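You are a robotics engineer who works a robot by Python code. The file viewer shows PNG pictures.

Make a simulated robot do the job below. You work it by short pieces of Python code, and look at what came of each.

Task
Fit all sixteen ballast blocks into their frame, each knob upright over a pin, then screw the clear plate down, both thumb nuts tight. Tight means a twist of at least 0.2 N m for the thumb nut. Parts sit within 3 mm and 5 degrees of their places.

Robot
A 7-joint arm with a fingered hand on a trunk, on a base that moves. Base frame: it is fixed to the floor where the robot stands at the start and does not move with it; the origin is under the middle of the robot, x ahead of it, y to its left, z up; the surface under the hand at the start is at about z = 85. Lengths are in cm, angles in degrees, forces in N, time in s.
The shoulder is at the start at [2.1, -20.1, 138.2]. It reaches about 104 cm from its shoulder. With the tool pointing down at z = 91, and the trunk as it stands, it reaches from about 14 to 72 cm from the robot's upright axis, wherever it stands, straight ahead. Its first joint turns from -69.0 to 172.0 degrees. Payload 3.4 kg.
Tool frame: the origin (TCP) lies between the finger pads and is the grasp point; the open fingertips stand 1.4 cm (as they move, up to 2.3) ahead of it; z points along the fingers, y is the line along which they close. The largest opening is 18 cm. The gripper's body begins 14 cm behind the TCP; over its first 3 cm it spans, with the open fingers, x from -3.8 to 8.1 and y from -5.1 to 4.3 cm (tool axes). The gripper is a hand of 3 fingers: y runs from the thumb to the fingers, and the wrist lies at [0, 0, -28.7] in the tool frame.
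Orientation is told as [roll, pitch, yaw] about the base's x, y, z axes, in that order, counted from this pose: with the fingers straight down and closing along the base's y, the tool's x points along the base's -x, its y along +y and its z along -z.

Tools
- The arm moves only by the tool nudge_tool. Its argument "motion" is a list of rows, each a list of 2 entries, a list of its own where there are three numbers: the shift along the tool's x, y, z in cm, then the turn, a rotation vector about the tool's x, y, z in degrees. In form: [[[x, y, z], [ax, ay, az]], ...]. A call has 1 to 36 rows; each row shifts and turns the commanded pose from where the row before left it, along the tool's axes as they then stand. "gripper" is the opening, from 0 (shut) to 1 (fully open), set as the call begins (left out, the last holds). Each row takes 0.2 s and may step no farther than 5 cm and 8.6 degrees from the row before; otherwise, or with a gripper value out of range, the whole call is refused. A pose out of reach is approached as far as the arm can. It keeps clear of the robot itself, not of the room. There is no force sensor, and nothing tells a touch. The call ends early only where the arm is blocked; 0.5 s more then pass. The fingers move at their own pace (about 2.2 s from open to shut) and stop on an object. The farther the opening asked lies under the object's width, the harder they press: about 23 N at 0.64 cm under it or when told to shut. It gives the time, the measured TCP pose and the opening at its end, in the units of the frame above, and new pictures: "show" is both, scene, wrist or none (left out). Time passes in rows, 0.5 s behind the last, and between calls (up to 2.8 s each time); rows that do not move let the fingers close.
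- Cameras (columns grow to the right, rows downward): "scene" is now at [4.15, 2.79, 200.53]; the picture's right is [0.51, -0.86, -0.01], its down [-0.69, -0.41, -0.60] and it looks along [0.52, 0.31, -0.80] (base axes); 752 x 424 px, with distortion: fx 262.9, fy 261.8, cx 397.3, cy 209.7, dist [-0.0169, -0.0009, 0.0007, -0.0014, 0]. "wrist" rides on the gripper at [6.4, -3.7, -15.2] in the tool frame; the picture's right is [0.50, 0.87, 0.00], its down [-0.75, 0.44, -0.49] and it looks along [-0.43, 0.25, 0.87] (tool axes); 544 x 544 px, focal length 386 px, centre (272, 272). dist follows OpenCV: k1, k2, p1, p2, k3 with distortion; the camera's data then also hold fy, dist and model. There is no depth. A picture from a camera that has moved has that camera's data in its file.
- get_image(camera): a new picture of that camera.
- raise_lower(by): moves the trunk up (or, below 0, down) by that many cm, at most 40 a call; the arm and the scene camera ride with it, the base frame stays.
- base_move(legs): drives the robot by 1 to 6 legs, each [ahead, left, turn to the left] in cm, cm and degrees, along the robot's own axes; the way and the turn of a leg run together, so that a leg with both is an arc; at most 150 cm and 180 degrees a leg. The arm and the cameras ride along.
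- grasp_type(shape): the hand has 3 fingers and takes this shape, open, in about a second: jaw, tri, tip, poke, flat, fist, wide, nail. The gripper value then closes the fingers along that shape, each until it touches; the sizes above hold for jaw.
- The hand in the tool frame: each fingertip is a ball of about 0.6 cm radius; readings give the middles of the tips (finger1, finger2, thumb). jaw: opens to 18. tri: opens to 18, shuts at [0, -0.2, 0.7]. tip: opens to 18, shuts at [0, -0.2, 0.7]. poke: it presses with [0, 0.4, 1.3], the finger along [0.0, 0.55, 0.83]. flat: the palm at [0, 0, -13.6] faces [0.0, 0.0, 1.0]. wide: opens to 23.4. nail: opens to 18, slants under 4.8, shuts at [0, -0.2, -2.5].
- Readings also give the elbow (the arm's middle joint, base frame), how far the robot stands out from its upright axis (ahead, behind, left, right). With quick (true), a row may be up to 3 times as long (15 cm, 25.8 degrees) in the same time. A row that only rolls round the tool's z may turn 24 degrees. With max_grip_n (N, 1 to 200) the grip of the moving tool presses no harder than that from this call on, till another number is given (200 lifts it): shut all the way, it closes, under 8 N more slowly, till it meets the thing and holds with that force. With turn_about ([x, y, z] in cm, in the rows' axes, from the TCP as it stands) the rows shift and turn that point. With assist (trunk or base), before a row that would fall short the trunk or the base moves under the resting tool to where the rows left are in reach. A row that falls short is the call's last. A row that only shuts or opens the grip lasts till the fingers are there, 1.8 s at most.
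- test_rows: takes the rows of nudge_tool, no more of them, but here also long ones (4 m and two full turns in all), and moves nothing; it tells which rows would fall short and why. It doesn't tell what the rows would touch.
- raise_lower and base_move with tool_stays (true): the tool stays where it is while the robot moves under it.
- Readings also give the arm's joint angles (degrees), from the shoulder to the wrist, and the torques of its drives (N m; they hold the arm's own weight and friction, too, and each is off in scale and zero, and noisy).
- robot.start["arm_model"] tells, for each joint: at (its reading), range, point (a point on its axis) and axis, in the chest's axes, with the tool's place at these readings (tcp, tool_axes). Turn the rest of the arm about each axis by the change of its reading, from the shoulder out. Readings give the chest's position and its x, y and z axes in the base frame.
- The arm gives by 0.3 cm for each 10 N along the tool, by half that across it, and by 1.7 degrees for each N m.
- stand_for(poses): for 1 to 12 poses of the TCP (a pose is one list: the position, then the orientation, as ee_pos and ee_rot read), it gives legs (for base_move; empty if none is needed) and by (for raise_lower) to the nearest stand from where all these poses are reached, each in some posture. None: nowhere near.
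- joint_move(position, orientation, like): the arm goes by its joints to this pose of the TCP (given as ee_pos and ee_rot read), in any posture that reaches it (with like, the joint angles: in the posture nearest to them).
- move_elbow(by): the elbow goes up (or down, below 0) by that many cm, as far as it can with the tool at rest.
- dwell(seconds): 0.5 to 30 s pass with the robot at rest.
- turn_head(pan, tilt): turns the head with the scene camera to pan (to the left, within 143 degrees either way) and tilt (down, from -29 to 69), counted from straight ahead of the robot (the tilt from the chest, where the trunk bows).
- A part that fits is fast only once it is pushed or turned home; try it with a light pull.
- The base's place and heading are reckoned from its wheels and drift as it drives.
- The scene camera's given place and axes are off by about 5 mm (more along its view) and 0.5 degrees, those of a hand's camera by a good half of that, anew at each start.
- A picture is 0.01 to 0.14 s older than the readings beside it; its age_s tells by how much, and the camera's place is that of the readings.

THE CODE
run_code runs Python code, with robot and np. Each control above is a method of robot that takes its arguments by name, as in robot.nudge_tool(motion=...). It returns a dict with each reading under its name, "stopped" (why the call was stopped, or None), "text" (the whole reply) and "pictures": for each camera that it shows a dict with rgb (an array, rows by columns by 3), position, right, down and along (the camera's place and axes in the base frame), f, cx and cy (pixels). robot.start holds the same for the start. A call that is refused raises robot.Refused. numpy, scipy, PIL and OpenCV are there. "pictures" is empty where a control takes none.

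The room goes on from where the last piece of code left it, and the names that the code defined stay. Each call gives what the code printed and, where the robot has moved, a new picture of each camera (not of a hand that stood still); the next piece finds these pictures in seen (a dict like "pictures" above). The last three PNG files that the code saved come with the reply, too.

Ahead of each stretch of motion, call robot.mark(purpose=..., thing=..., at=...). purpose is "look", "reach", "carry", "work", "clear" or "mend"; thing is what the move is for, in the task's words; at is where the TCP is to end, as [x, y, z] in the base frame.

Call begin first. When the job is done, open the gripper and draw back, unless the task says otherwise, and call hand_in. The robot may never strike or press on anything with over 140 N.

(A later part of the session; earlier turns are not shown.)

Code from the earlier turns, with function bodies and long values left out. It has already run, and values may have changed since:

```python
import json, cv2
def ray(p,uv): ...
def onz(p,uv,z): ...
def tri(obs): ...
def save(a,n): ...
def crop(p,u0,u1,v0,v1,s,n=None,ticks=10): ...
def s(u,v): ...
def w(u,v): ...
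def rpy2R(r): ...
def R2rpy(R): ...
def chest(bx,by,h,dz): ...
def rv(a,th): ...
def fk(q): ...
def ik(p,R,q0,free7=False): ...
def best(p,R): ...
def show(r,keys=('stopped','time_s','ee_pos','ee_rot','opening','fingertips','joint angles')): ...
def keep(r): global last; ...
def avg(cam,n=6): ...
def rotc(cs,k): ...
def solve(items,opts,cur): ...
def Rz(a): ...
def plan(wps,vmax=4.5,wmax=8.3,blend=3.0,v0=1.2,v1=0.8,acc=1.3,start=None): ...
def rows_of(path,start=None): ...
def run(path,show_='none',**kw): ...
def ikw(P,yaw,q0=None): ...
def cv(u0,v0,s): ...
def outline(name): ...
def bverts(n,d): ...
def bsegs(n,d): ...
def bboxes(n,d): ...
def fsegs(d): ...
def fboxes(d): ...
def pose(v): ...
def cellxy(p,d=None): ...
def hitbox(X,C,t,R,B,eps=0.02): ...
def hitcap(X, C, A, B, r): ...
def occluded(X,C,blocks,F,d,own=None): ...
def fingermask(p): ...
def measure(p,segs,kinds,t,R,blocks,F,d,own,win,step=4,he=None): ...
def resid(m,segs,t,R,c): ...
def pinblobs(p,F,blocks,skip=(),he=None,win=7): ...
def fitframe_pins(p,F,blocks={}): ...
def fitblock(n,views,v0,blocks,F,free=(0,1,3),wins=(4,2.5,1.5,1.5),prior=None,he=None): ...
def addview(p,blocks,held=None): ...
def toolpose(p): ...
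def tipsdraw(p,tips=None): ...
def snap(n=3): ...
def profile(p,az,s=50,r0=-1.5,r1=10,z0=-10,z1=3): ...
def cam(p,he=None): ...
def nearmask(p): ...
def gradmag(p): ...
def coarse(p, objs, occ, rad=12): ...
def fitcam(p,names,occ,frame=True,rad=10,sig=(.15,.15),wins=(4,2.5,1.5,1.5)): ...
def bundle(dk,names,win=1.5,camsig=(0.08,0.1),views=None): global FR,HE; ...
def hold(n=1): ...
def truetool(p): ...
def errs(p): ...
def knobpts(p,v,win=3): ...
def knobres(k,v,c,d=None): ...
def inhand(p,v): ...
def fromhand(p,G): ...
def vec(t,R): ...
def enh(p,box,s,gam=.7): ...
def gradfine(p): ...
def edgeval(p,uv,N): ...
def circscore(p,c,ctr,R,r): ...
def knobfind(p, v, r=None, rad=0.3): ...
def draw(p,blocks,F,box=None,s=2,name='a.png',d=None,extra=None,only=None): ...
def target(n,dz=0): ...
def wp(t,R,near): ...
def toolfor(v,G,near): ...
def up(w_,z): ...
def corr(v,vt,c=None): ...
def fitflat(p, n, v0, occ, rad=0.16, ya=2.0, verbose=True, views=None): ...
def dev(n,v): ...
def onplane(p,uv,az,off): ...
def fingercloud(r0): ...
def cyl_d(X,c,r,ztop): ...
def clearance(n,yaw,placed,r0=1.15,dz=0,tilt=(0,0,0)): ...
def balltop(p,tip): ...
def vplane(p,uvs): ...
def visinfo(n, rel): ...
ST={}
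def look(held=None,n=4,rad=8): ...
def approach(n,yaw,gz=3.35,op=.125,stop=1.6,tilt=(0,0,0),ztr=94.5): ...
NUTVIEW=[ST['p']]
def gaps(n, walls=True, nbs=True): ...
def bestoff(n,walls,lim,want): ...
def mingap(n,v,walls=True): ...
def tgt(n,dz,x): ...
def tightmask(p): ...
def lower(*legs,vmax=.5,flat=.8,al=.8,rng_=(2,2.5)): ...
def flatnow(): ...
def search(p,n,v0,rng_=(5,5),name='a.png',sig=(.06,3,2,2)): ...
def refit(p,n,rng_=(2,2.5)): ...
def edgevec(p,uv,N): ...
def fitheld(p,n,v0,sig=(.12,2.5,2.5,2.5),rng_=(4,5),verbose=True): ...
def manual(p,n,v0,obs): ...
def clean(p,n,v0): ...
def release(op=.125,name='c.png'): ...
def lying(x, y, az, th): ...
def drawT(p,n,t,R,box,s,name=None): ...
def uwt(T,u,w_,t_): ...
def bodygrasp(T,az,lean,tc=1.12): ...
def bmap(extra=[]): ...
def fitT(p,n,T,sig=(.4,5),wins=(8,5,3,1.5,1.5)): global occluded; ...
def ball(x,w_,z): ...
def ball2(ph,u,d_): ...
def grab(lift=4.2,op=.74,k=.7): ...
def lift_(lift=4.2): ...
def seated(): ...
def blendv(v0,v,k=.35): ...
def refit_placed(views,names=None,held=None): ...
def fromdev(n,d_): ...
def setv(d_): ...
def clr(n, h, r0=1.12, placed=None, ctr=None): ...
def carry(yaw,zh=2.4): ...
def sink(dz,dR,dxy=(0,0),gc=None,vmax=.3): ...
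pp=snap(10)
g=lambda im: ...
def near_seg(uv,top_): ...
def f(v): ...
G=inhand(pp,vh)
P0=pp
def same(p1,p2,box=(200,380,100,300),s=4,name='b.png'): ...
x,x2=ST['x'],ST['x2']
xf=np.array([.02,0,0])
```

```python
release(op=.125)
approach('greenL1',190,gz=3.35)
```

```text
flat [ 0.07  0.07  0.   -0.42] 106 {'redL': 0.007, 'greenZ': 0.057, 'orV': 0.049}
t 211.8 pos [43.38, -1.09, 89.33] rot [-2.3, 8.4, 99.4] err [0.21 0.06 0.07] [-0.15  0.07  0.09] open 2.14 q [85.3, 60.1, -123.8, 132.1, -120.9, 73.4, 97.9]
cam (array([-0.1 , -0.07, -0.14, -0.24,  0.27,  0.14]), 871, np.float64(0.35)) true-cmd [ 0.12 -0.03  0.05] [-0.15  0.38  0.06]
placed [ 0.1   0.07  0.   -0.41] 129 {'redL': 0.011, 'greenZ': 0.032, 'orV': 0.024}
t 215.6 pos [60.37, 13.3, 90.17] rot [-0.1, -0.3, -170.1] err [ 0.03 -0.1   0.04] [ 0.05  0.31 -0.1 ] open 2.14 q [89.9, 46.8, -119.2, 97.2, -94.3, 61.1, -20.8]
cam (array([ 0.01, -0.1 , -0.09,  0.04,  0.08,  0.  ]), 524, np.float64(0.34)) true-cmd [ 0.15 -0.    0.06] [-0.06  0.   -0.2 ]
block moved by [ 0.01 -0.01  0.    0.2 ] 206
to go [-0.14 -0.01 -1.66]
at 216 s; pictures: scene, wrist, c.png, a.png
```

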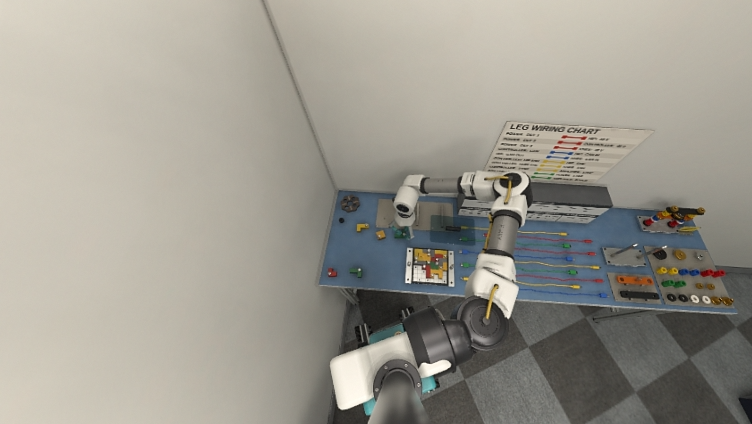

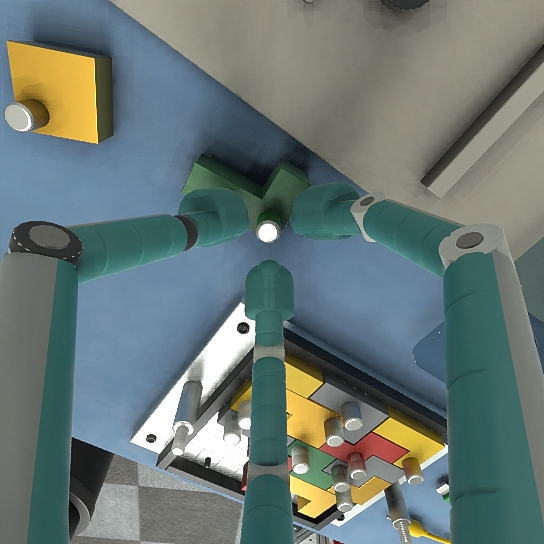

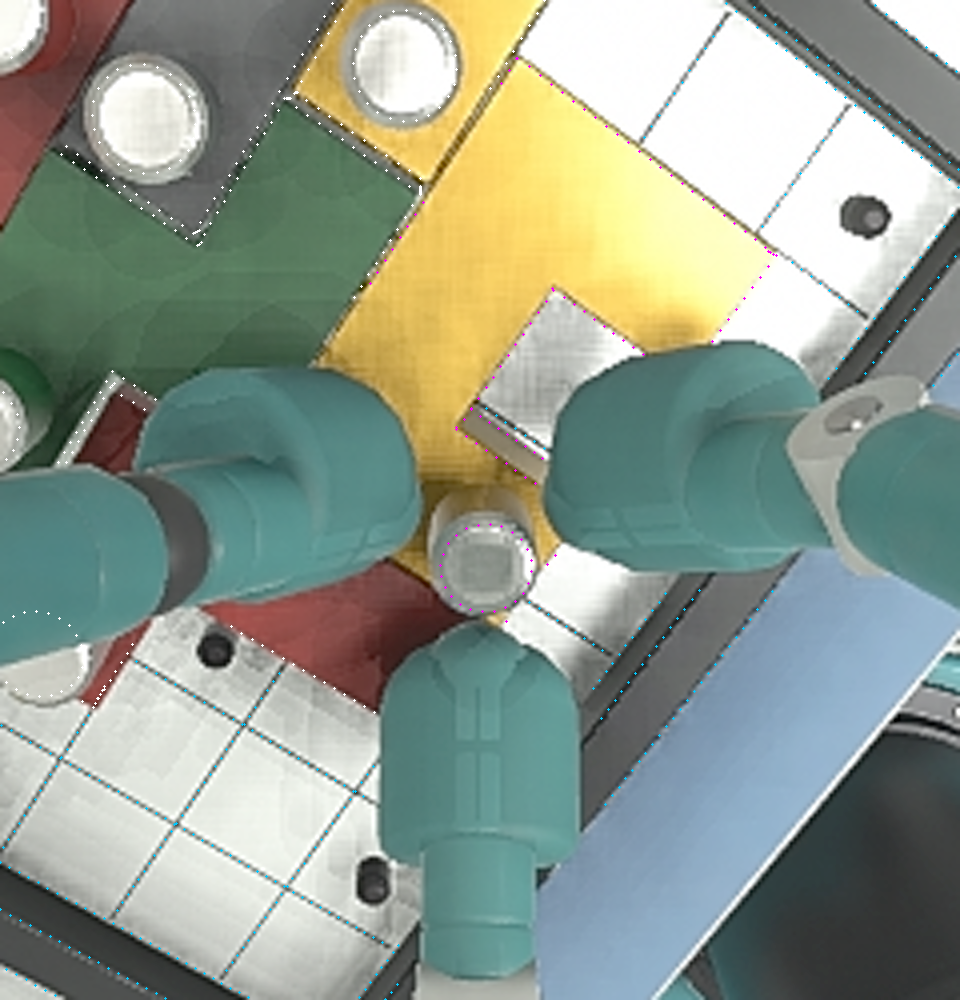

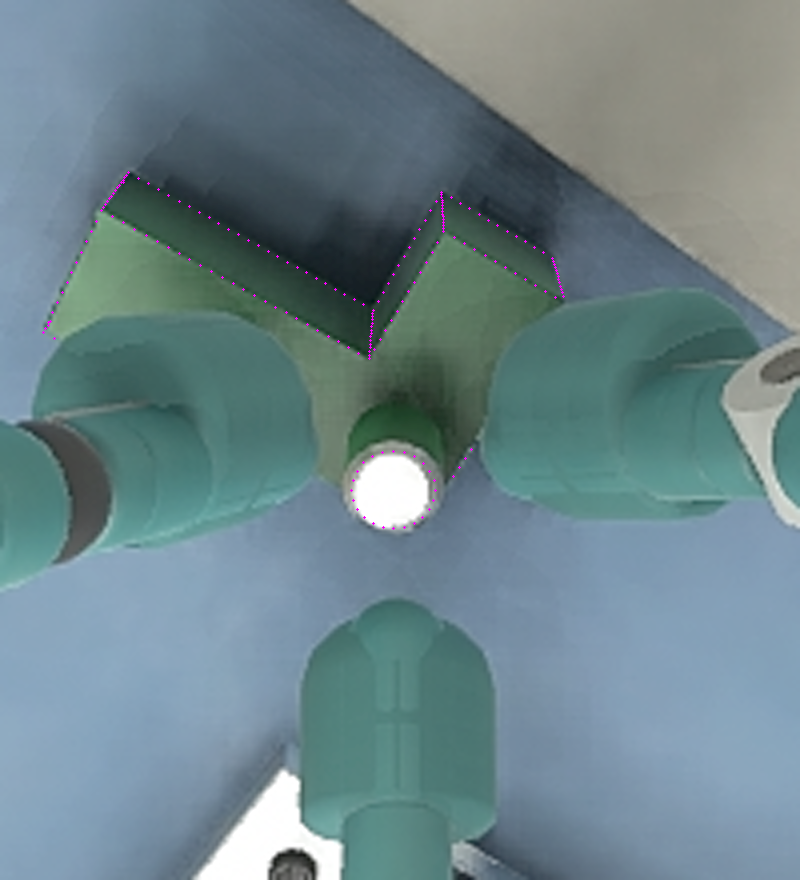

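```python
grab(k=.8,op=.72)
```

```text
t 216.5 pos [60.24, 13.37, 88.55] rot [-0.1, -0.2, -170.1] err [ 0.02 -0.02  0.08] [ 0.06  0.21 -0.1 ] open 2.14 q [88.2, 46.1, -119.4, 96.2, -95.4, 59.8, -20.5]
t 217.8 pos [60.29, 13.42, 88.44] rot [-0.1, -0.2, -170.1] err [ 0.07  0.03 -0.03] [ 0.06  0.21 -0.1 ] open 1.05 q [88.1, 46.0, -119.4, 96.1, -95.4, 59.7, -20.5]
[[0.92, 0.58, 0.71], [-0.8, 0.35, 0.5], [-0.06, -0.92, 0.53]]
knob top in hand [0.01 0.06 0.04]
t 219.3 pos [60.36, 13.41, 92.75] rot [-0.1, -0.2, -170.1] err [0.14 0.02 0.08] [ 0.06  0.21 -0.1 ] open 1.05 q [93.3, 47.7, -119.6, 99.5, -92.6, 63.0, -20.5]
[[0.92, 0.58, 0.71], [-0.8, 0.35, 0.5], [-0.06, -0.92, 0.53]]
cam (array([-0.09, -0.  , -0.03, -0.02,  0.01,  0.1 ]), 433, np.float64(0.37)) true-cmd [0.12 0.08 0.01] [-0.09 -0.05 -0.2 ]
held [60.38 13.39 89.36 10.44 -1.9   1.49] knob 8.5 [(759, [0.7, -1.9, 1.5]), (759, [0.7, -1.9, 1.5]), (758, [0.7, -1.9, 1.5]), (752, [0.6, -1.5, 1.4]), (749, [0.6, -1.8, 1.5])]
grip centre [0.11 0.   0.47]
at 219 s; pictures: scene, wrist, b.png
```

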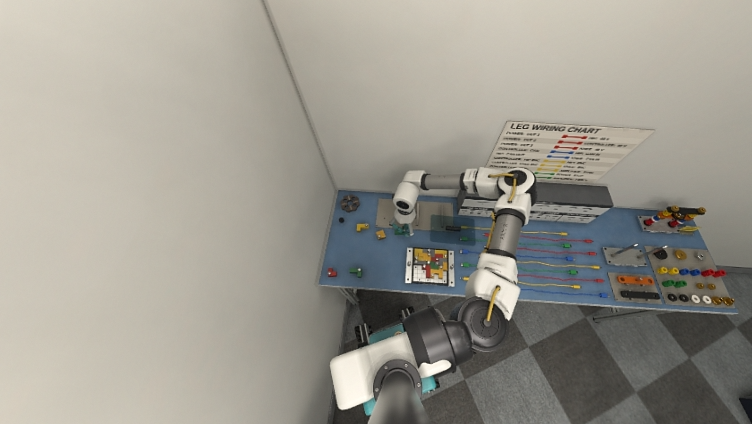

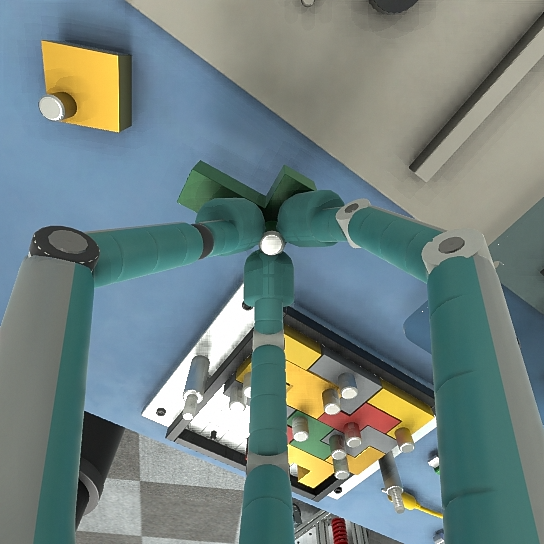

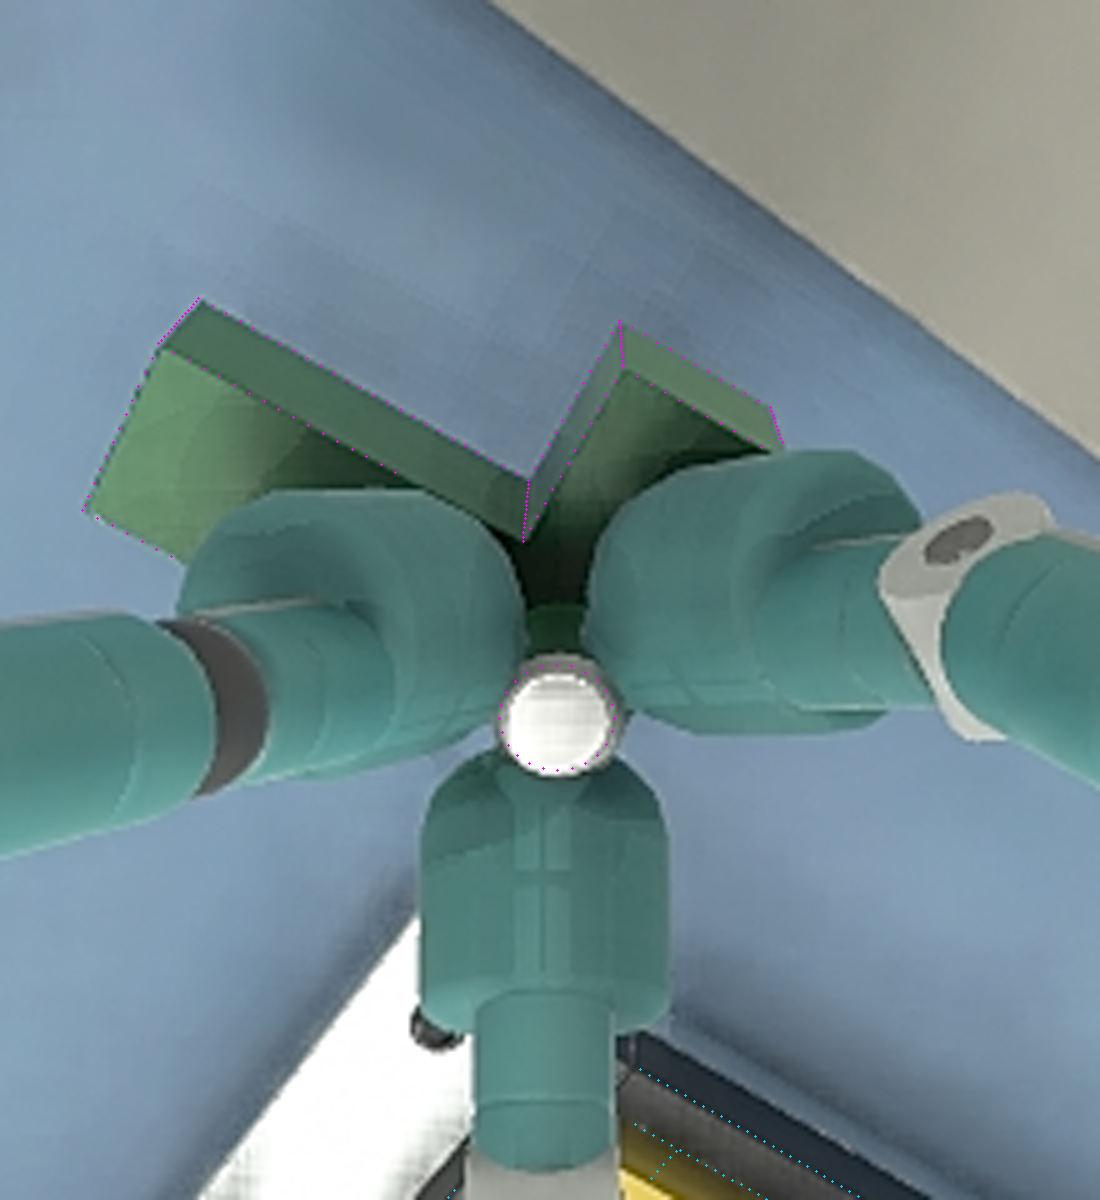

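```python
P0=ST['p']; carry(275); same(P0,ST['p'],box=(160,340,140,300),s=5)
```

```text
entry [-0.07  0.12  0.04] 0.19 final [0.02 0.05 0.06] 0.108
hand (array([44.7 ,  2.31, 91.69]), np.float64(274.16524478906217), array([1.71, 1.65, 0.  ])) finger room -0.05
t 222.8 pos [44.69, 2.07, 91.6] rot [-1.7, 1.7, -85.9] err [-0.01 -0.24 -0.09] [-0.14  0.17 -0.04] open 1.05 q [89.7, 66.8, -122.5, 129.4, -110.7, 63.8, -90.0]
[[0.99, 0.52, 0.69], [-0.83, 0.49, 0.58], [-0.06, -0.92, 0.53]]
cam (array([-0.01, -0.05,  0.03, -0.26,  0.2 ,  0.07]), 643, np.float64(0.33)) true-cmd [ 0.13 -0.06 -0.06] [-0.22 -0.02 -0.04]
pred [ 0.05  0.04  2.34 -0.01 -0.22 -0.02]
held [44.8   2.38 88.44 95.13 -0.95 -0.33] knob 4.9 [(739, [0.4, -0.7, -0.3]), (734, [0.3, -0.7, -0.1]), (730, [0.3, -0.5, -0.3]), (727, [0.5, -0.9, -0.6]), (725, [0.2, -0.2, -0.4])]
dev [ 0.04  0.06  2.46  0.36 -0.95 -0.33] {'redL': 0.087, 'wall': 0.132} grip centre [ 0.17 -0.02  0.34]
use [ 0.05  0.05  2.38  0.12 -0.47 -0.13] {'redL': 0.077, 'wall': 0.143}
at 223 s; pictures: scene, wrist, a.png, b.png
```

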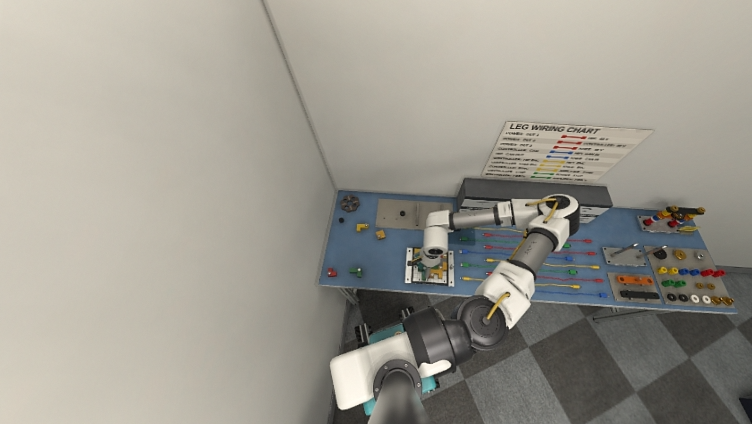

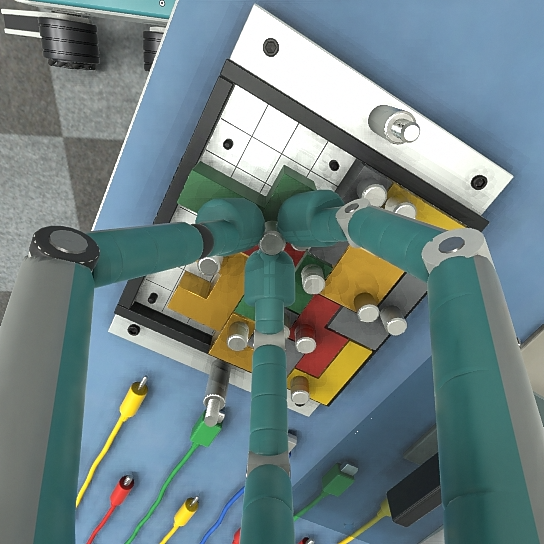

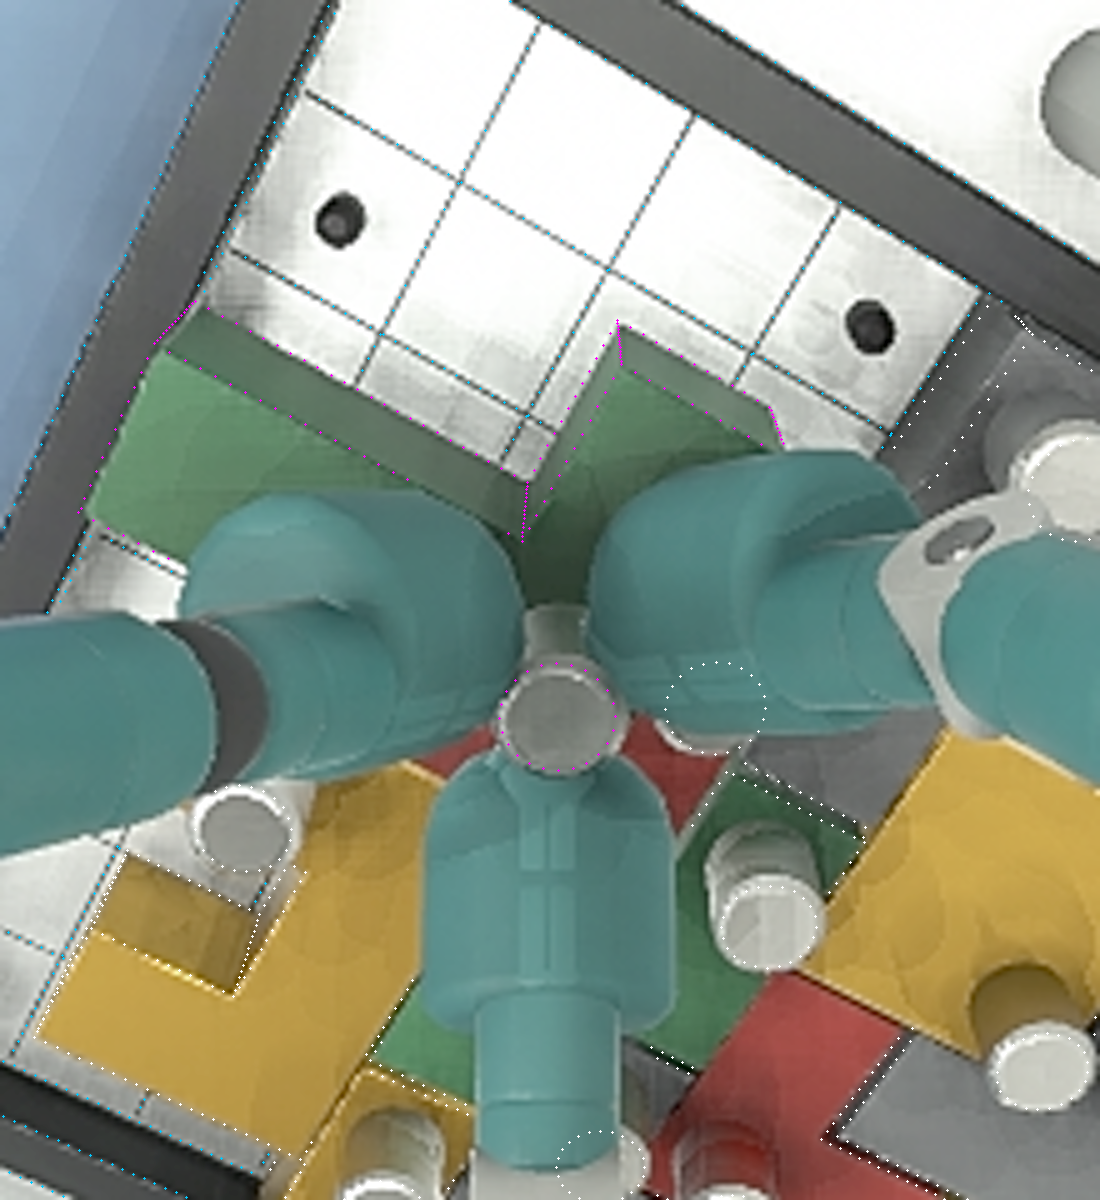

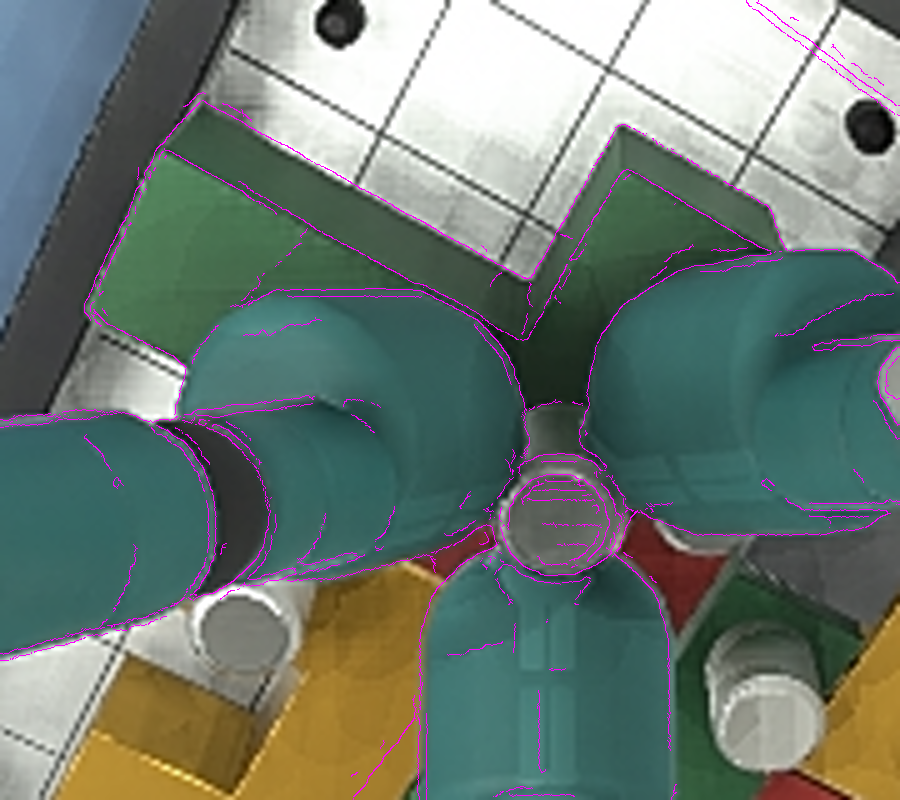

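```python
xe=np.array([-.04,.12,0]); xf=np.array([.01,.02,0])
lower((2.15,xe),(1.7,xe),(1.3,xf),al=.7,vmax=.4,flat=1.2,rng_=(1,1.25))
```

```text
t 224.0 pos [44.84, 2.19, 90.63] rot [-1.7, 1.7, -85.9] err [ 0.14 -0.07  0.04] [-0.13  0.17  0.09] open 1.05 q [88.4, 66.3, -122.8, 128.5, -111.9, 62.8, -89.7]
cam (array([-0.08, -0.02, -0.07, -0.2 ,  0.11,  0.08]), 672, np.float64(0.35)) true-cmd [ 0.13 -0.07  0.02] [-0.08  0.03  0.05]
pred [ 0.05 -0.    1.36  0.1  -0.34 -0.08]
held [44.8   2.35 87.36 95.82 -0.24  0.3 ] knob 5.0 [(670, [1.0, 0.1, 0.4]), (669, [1.0, 0.6, 0.1]), (665, [0.9, 0.6, 0.2]), (664, [0.9, 0.2, 0.1]), (664, [0.9, 0.2, 0.1])]
dev [ 0.04  0.03  1.39  1.05 -0.24  0.3 ] {'redL': 0.085, 'wall': 0.123} grip centre [0.16 0.01 0.39]
use [ 0.04  0.01  1.37  0.43 -0.3   0.06] {'redL': 0.083, 'wall': 0.133}
at 224 s; pictures: scene, wrist, a.png
```

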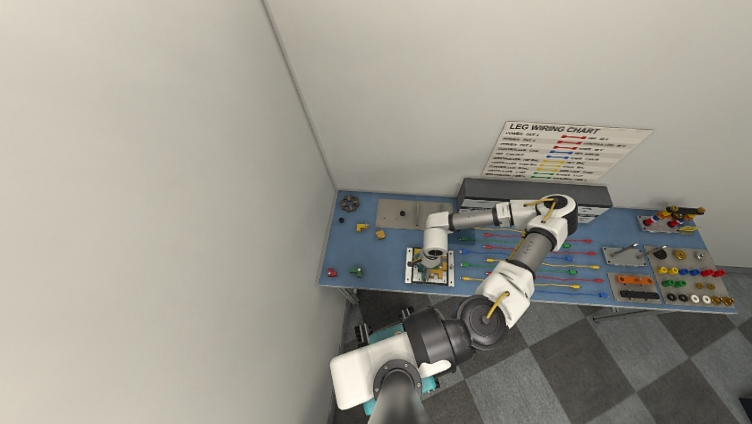

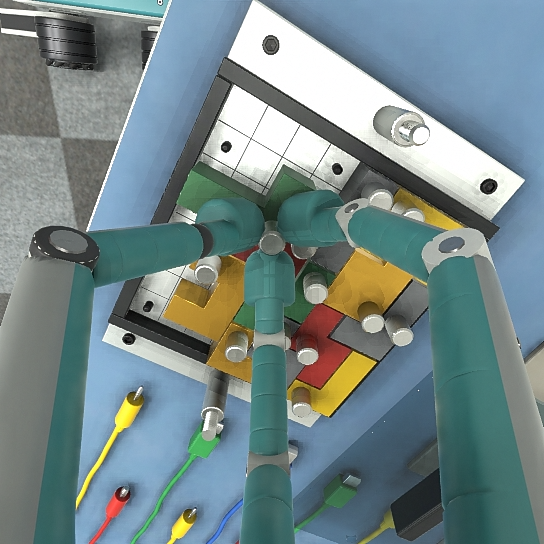

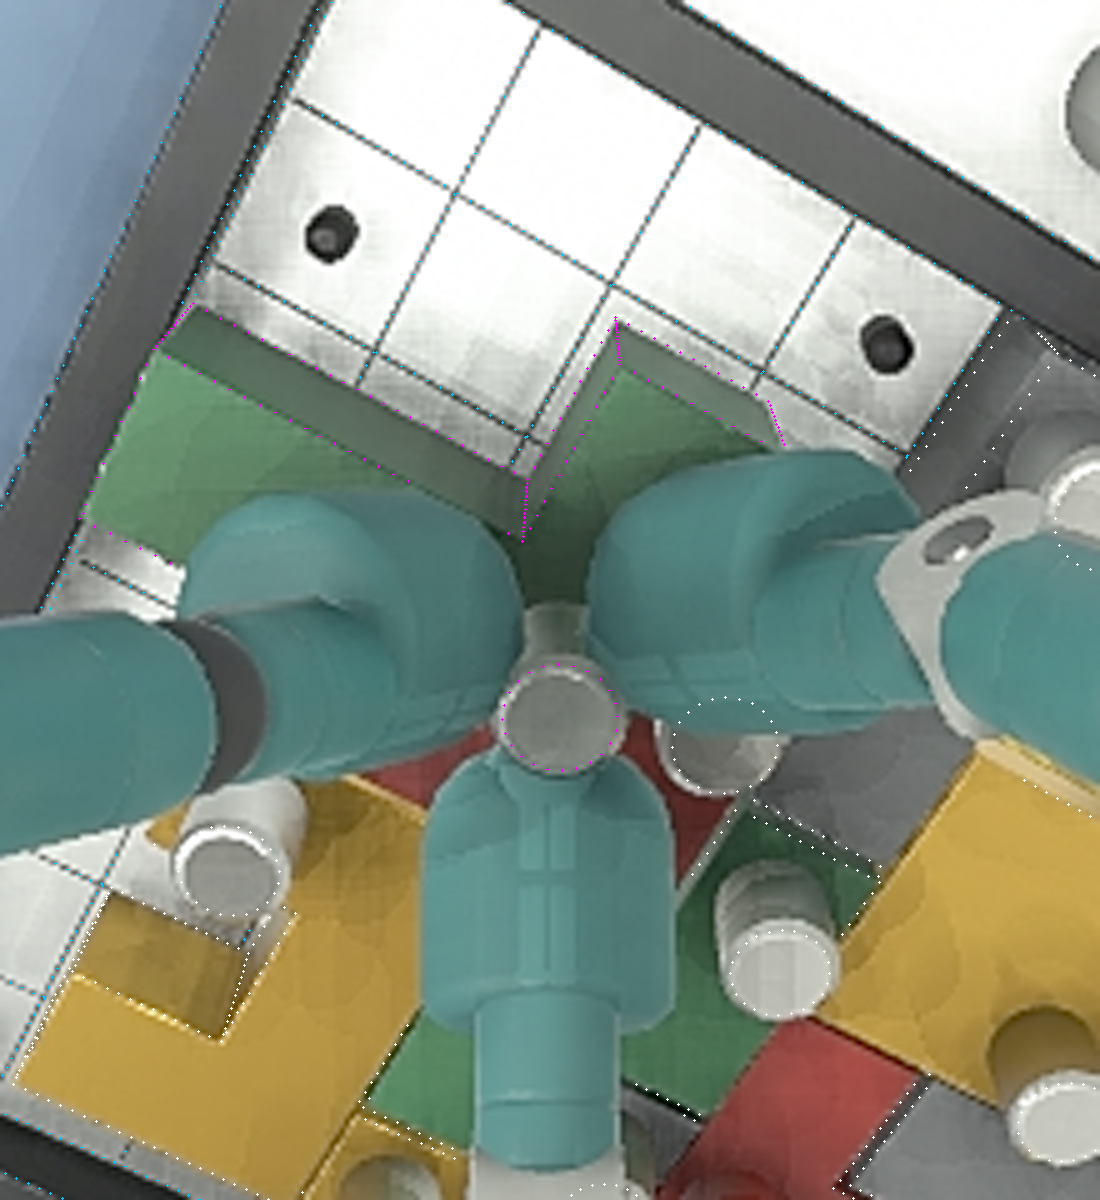

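```python
setv([.04,.02,1.37,.8,-.25,.1]); xf=np.array([0,.01,0])
lower((1.05,xf),(.02,xf),al=.9,rng_=(1,1.25)); seated()
```

```text
{'redL': 0.087, 'wall': 0.123}
t 225.3 pos [44.72, 2.23, 89.32] rot [-1.8, 1.8, -86.9] err [ 0.05 -0.01  0.08] [-0.04  0.28 -0.11] open 1.05 q [86.7, 65.5, -122.9, 127.2, -113.2, 61.4, -88.5]
cam (array([-0.04,  0.08,  0.  ,  0.02,  0.1 ,  0.02]), 666, np.float64(0.38)) true-cmd [ 0.15 -0.02  0.06] [0.   0.16 0.01]
pred [ 0.03  0.05  0.06 -0.04 -0.16  0.23]
held [44.8   2.39 86.03 93.76  0.44  0.37] knob 4.4 [(738, [-1.0, 0.6, 0.1]), (736, [-1.1, 0.3, 0.3]), (735, [-1.1, 0.4, 0.3]), (734, [-1.2, 0.3, 0.9]), (733, [-1.0, 0.5, 0.3])]
dev [ 0.05  0.07  0.06 -1.02  0.44  0.37] {'redL': 0.063, 'wall': 0.128} grip centre [0.13 0.01 0.42]
use [ 0.04  0.06  0.06 -0.38  0.05  0.28] {'redL': 0.081, 'wall': 0.128}
seated
at 225 s; pictures: scene, wrist, a.png
```

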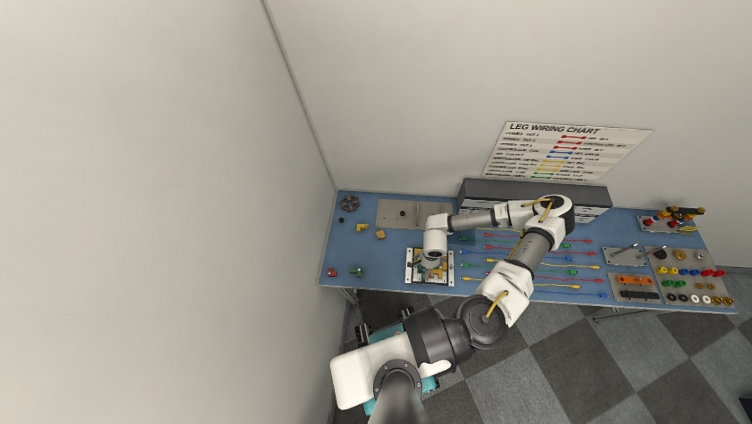

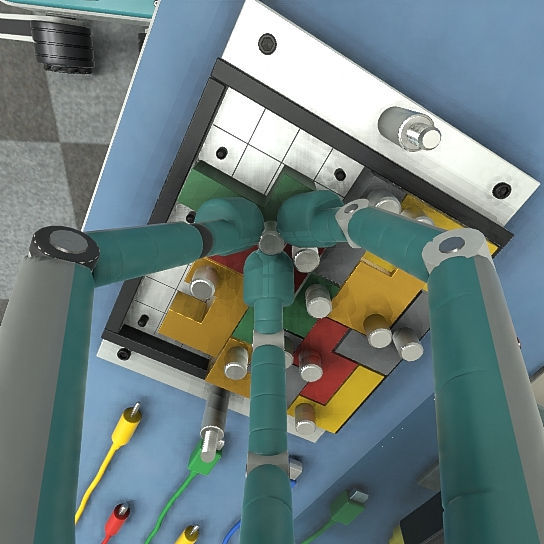

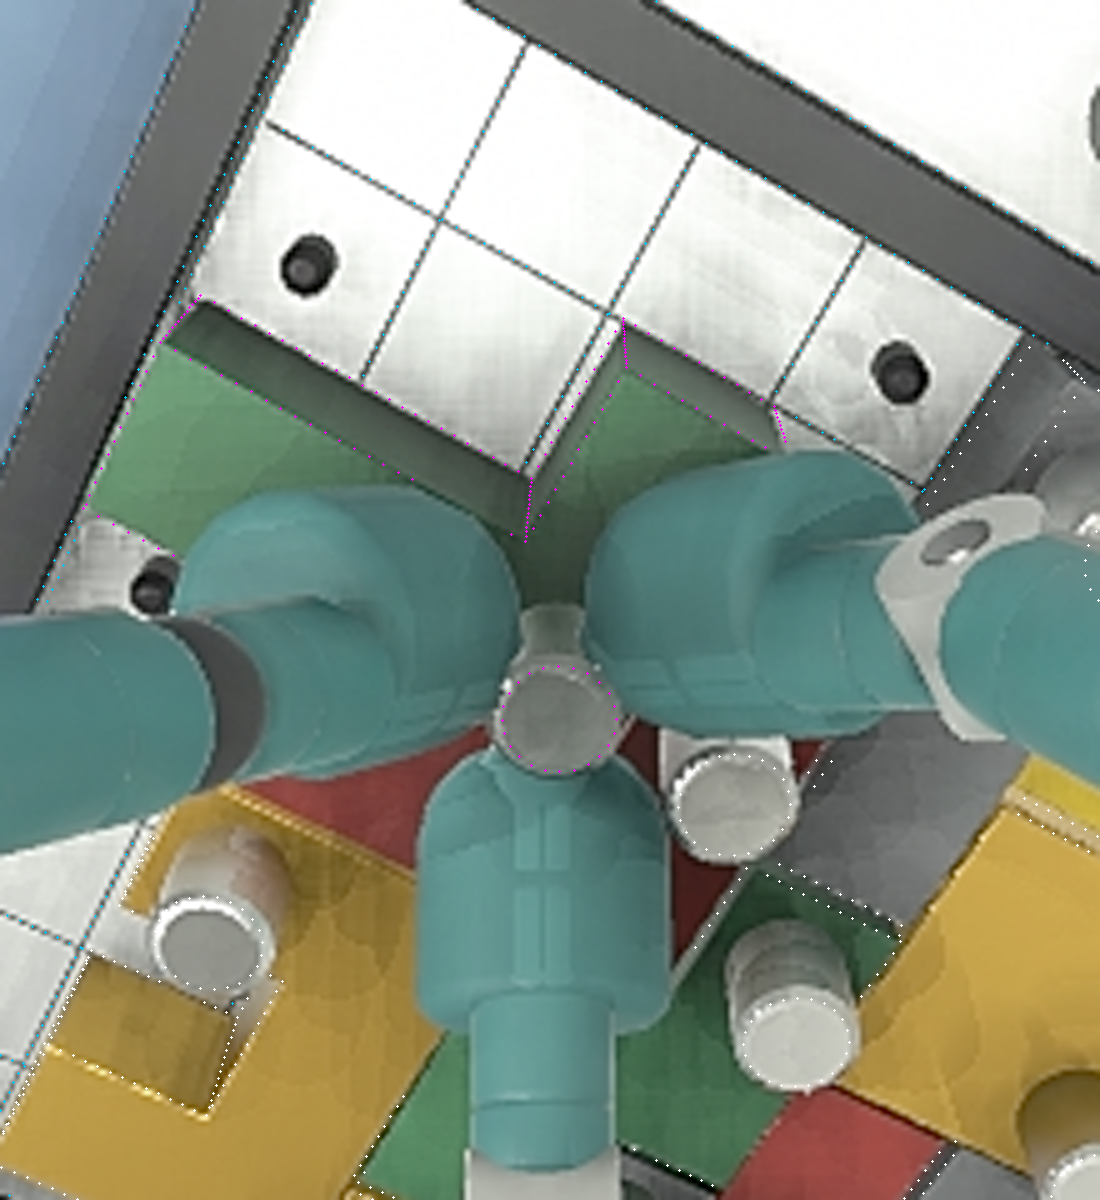

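```python
setv([.05,.07,.04,-1,0,0]); xf=np.array([0.02,-.02,0])
lower((.04,xf),al=1,rng_=(1,1.25)); seated()
```

```text
{'redL': 0.061, 'wall': 0.13}
t 225.8 pos [44.81, 2.02, 89.21] rot [-1.9, 1.7, -85.8] err [ 0.16 -0.13 -0.03] [-0.15  0.37 -0.01] open 1.06 q [86.6, 65.6, -123.0, 127.2, -113.2, 61.3, -89.5]
cam (array([ 0.04, -0.05, -0.05, -0.1 ,  0.04,  0.08]), 692, np.float64(0.37)) true-cmd [ 0.14  0.02 -0.01] [ 0.02  0.23 -0.13]
pred [ 0.    0.03 -0.02 -0.14  0.02  0.07]
held [44.6   2.37 86.05 93.8   0.91  1.4 ] knob 4.4 [(707, [-0.8, 0.9, 1.3]), (700, [0.2, 1.5, -1.1]), (692, [-0.0, 1.2, -0.6]), (690, [-0.2, 1.4, -1.1]), (689, [-0.5, 1.4, -0.9])]
dev [-0.16  0.07  0.08 -0.97  0.91  1.4 ] {'redL': 0.122, 'wall': -0.075} grip centre [ 0.15 -0.1   0.34]
use [-0.05  0.04  0.01 -0.43  0.33  0.53] {'redL': 0.103, 'wall': 0.036}
seated
at 226 s; pictures: scene, wrist, a.png
```

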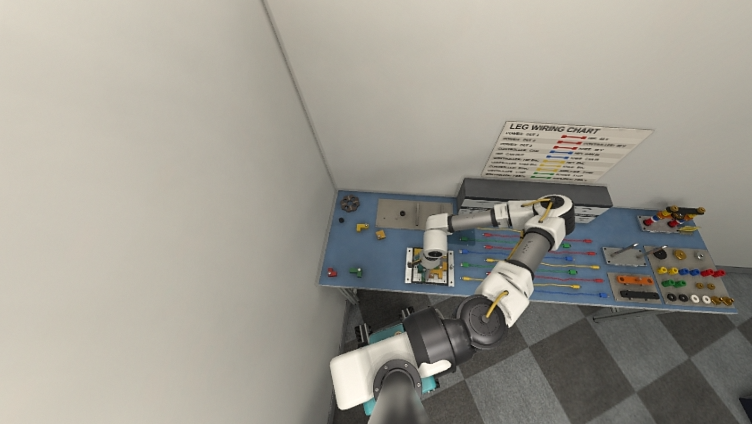

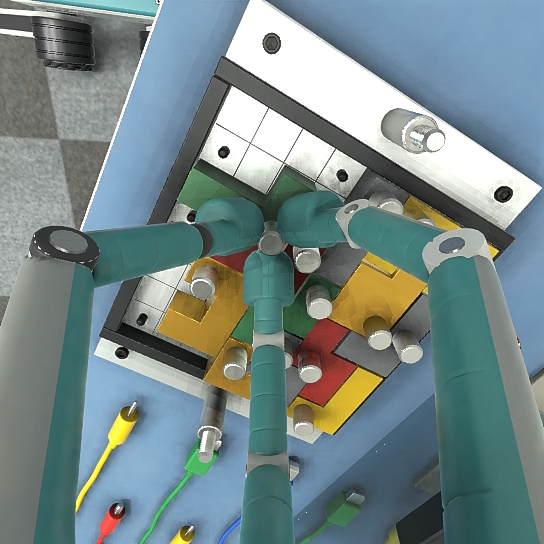

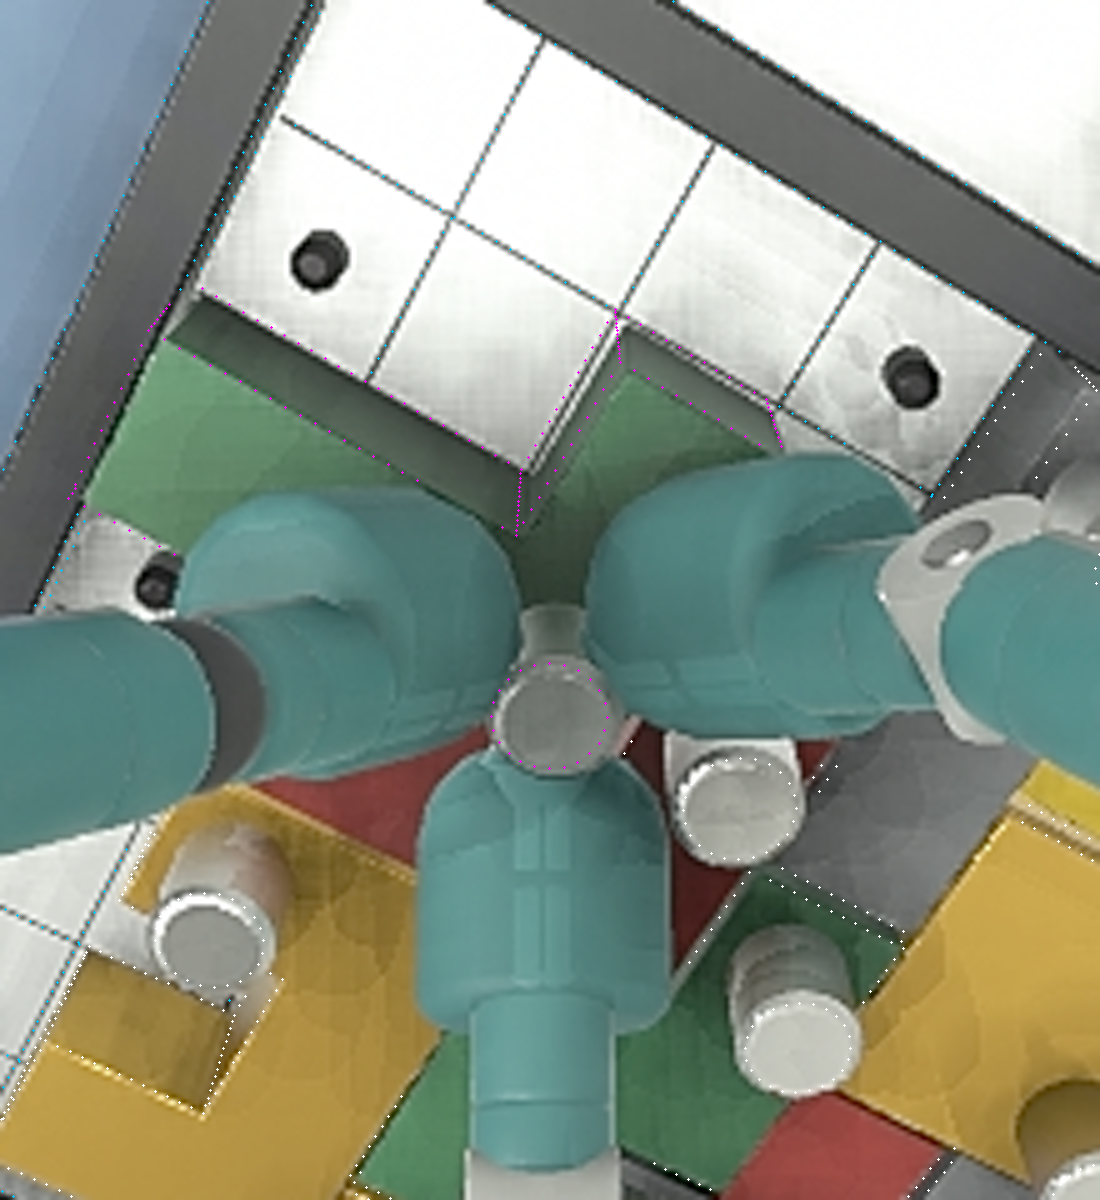

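```python
setv([0,.01,.0,-.5,0,0])
release(op=.115)
approach('yelL1',289,gz=3.35)
```

```text
{'redL': 0.07, 'wall': 0.087}
flat [ 0.01 -0.    0.   -0.56] 195 {'redL': 0.055, 'wall': 0.096}
t 227.1 pos [44.8, 2.0, 89.26] rot [-1.9, 1.7, -85.8] err [ 0.15 -0.15  0.02] [-0.15  0.37 -0.01] open 2.15 q [86.7, 65.6, -123.0, 127.2, -113.1, 61.3, -89.7]
cam (array([ 0.03, -0.02, -0.06, -0.01,  0.05,  0.03]), 694, np.float64(0.34)) true-cmd [ 0.13 -0.01  0.06] [ 0.09  0.31 -0.02]
placed [-0.   -0.02  0.   -0.35] 159 {'redL': 0.046, 'wall': 0.086}
t 230.2 pos [62.31, 31.83, 89.94] rot [-0.2, 0.0, -71.1] err [-0.07  0.05 -0.19] [-0.06  0.19 -0.1 ] open 2.45 q [83.4, 21.9, -110.0, 70.5, -88.5, 66.9, -122.2]
cam (array([ 0.18, -0.3 , -0.09, -0.46, -0.13,  0.33]), 132, np.float64(0.13)) true-cmd [ 0.12  0.24 -0.2 ] [-0.24 -0.04 -0.18]
block moved by [ 0.   -0.    0.   -0.01] 216
to go [-0.12 -0.24 -1.4 ]
at 230 s; pictures: scene, wrist, c.png, a.png
```

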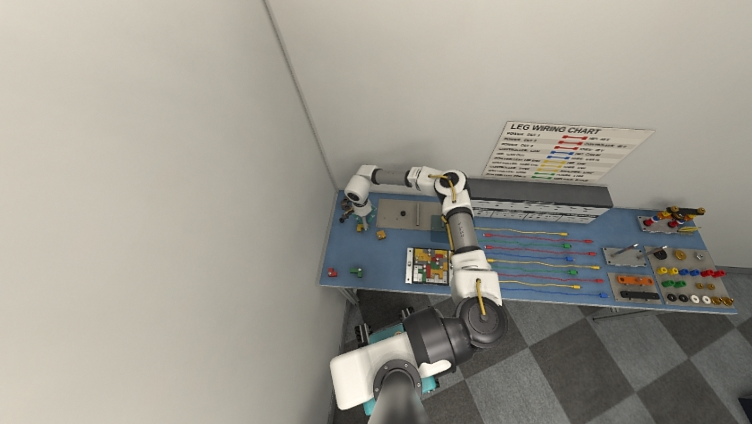

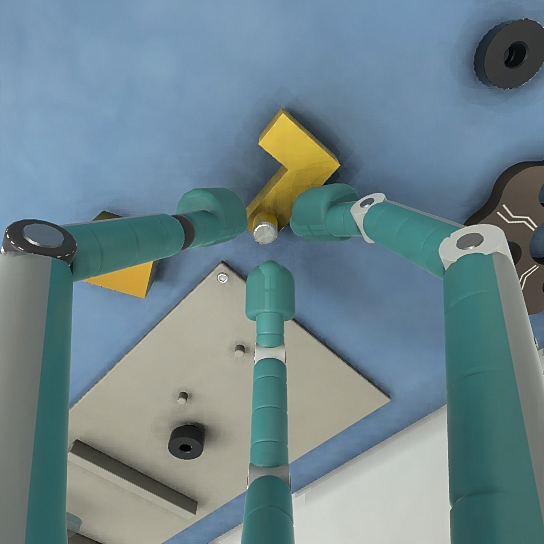

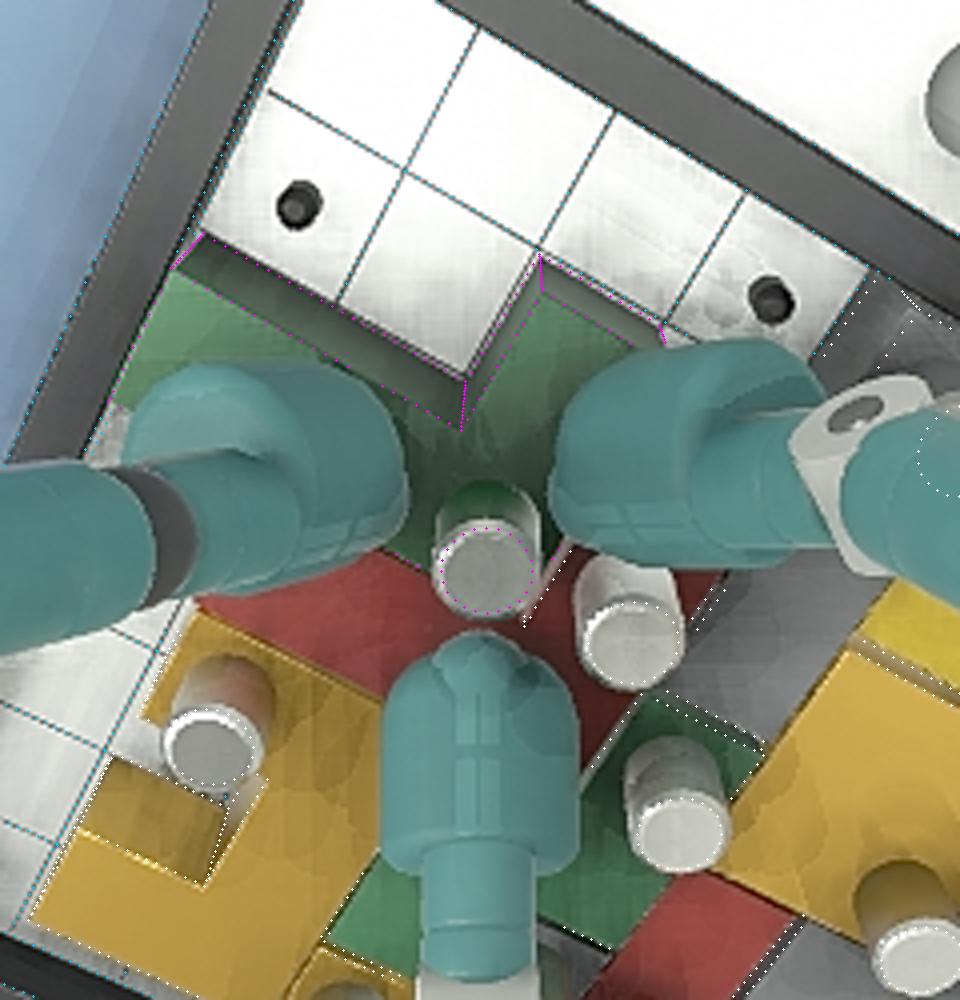

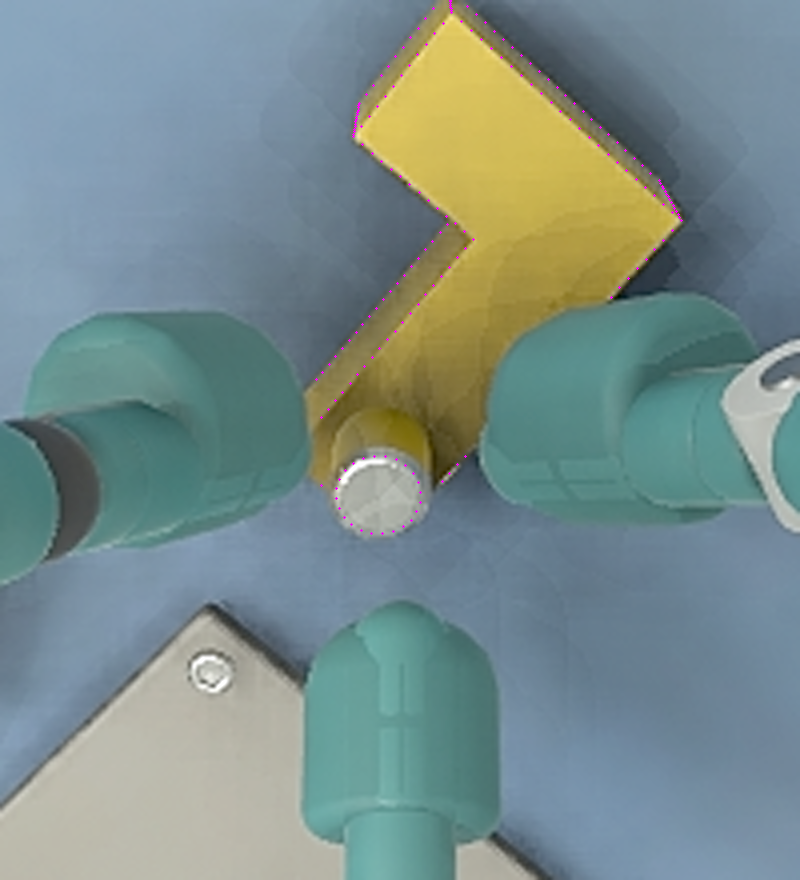

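```python
NUTVIEW.append(ST['p'])
grab(k=.8,op=.68); NUTVIEW.append(ST['p'])
```

```text
t 231.1 pos [62.23, 31.6, 88.72] rot [-0.3, 0.0, -71.0] err [-0.05  0.01 -0.01] [-0.1   0.28  0.  ] open 2.45 q [82.4, 21.8, -110.2, 70.0, -89.0, 66.0, -122.4]
t 232.6 pos [62.25, 31.62, 88.68] rot [-0.2, 0.0, -71.1] err [-0.03  0.03 -0.05] [-0.06  0.19 -0.1 ] open 1.2 q [82.4, 21.8, -110.2, 70.0, -89.1, 65.9, -122.3]
[[0.78, 0.42, 0.58], [-0.82, 0.52, 0.6], [0.07, -0.93, 0.63]]
knob top in hand [ 0.   -0.01  0.04]
t 234.2 pos [62.31, 31.73, 92.9] rot [-0.2, 0.0, -71.1] err [ 0.03  0.14 -0.03] [-0.06  0.19 -0.1 ] open 1.21 q [85.8, 23.1, -108.9, 73.1, -87.9, 69.3, -121.4]
[[0.78, 0.42, 0.58], [-0.82, 0.52, 0.6], [0.06, -0.9, 0.45]]
cam (array([-0.02, -0.03, -0.1 ,  0.  , -0.04, -0.04]), 42, np.float64(0.1)) true-cmd [ 0.17  0.27 -0.02] [0.01 0.18 0.05]
held [62.4  31.69 89.46  9.72 -2.87  1.95] knob 5.9 [(904, [0.7, -2.9, 1.9]), (903, [0.5, -2.8, 1.8]), (903, [0.4, -2.8, 1.8]), (902, [0.4, -2.8, 1.8]), (902, [0.6, -2.8, 1.9])]
grip centre [-0.04  0.03  0.6 ]
at 234 s; pictures: scene, wrist, b.png
```

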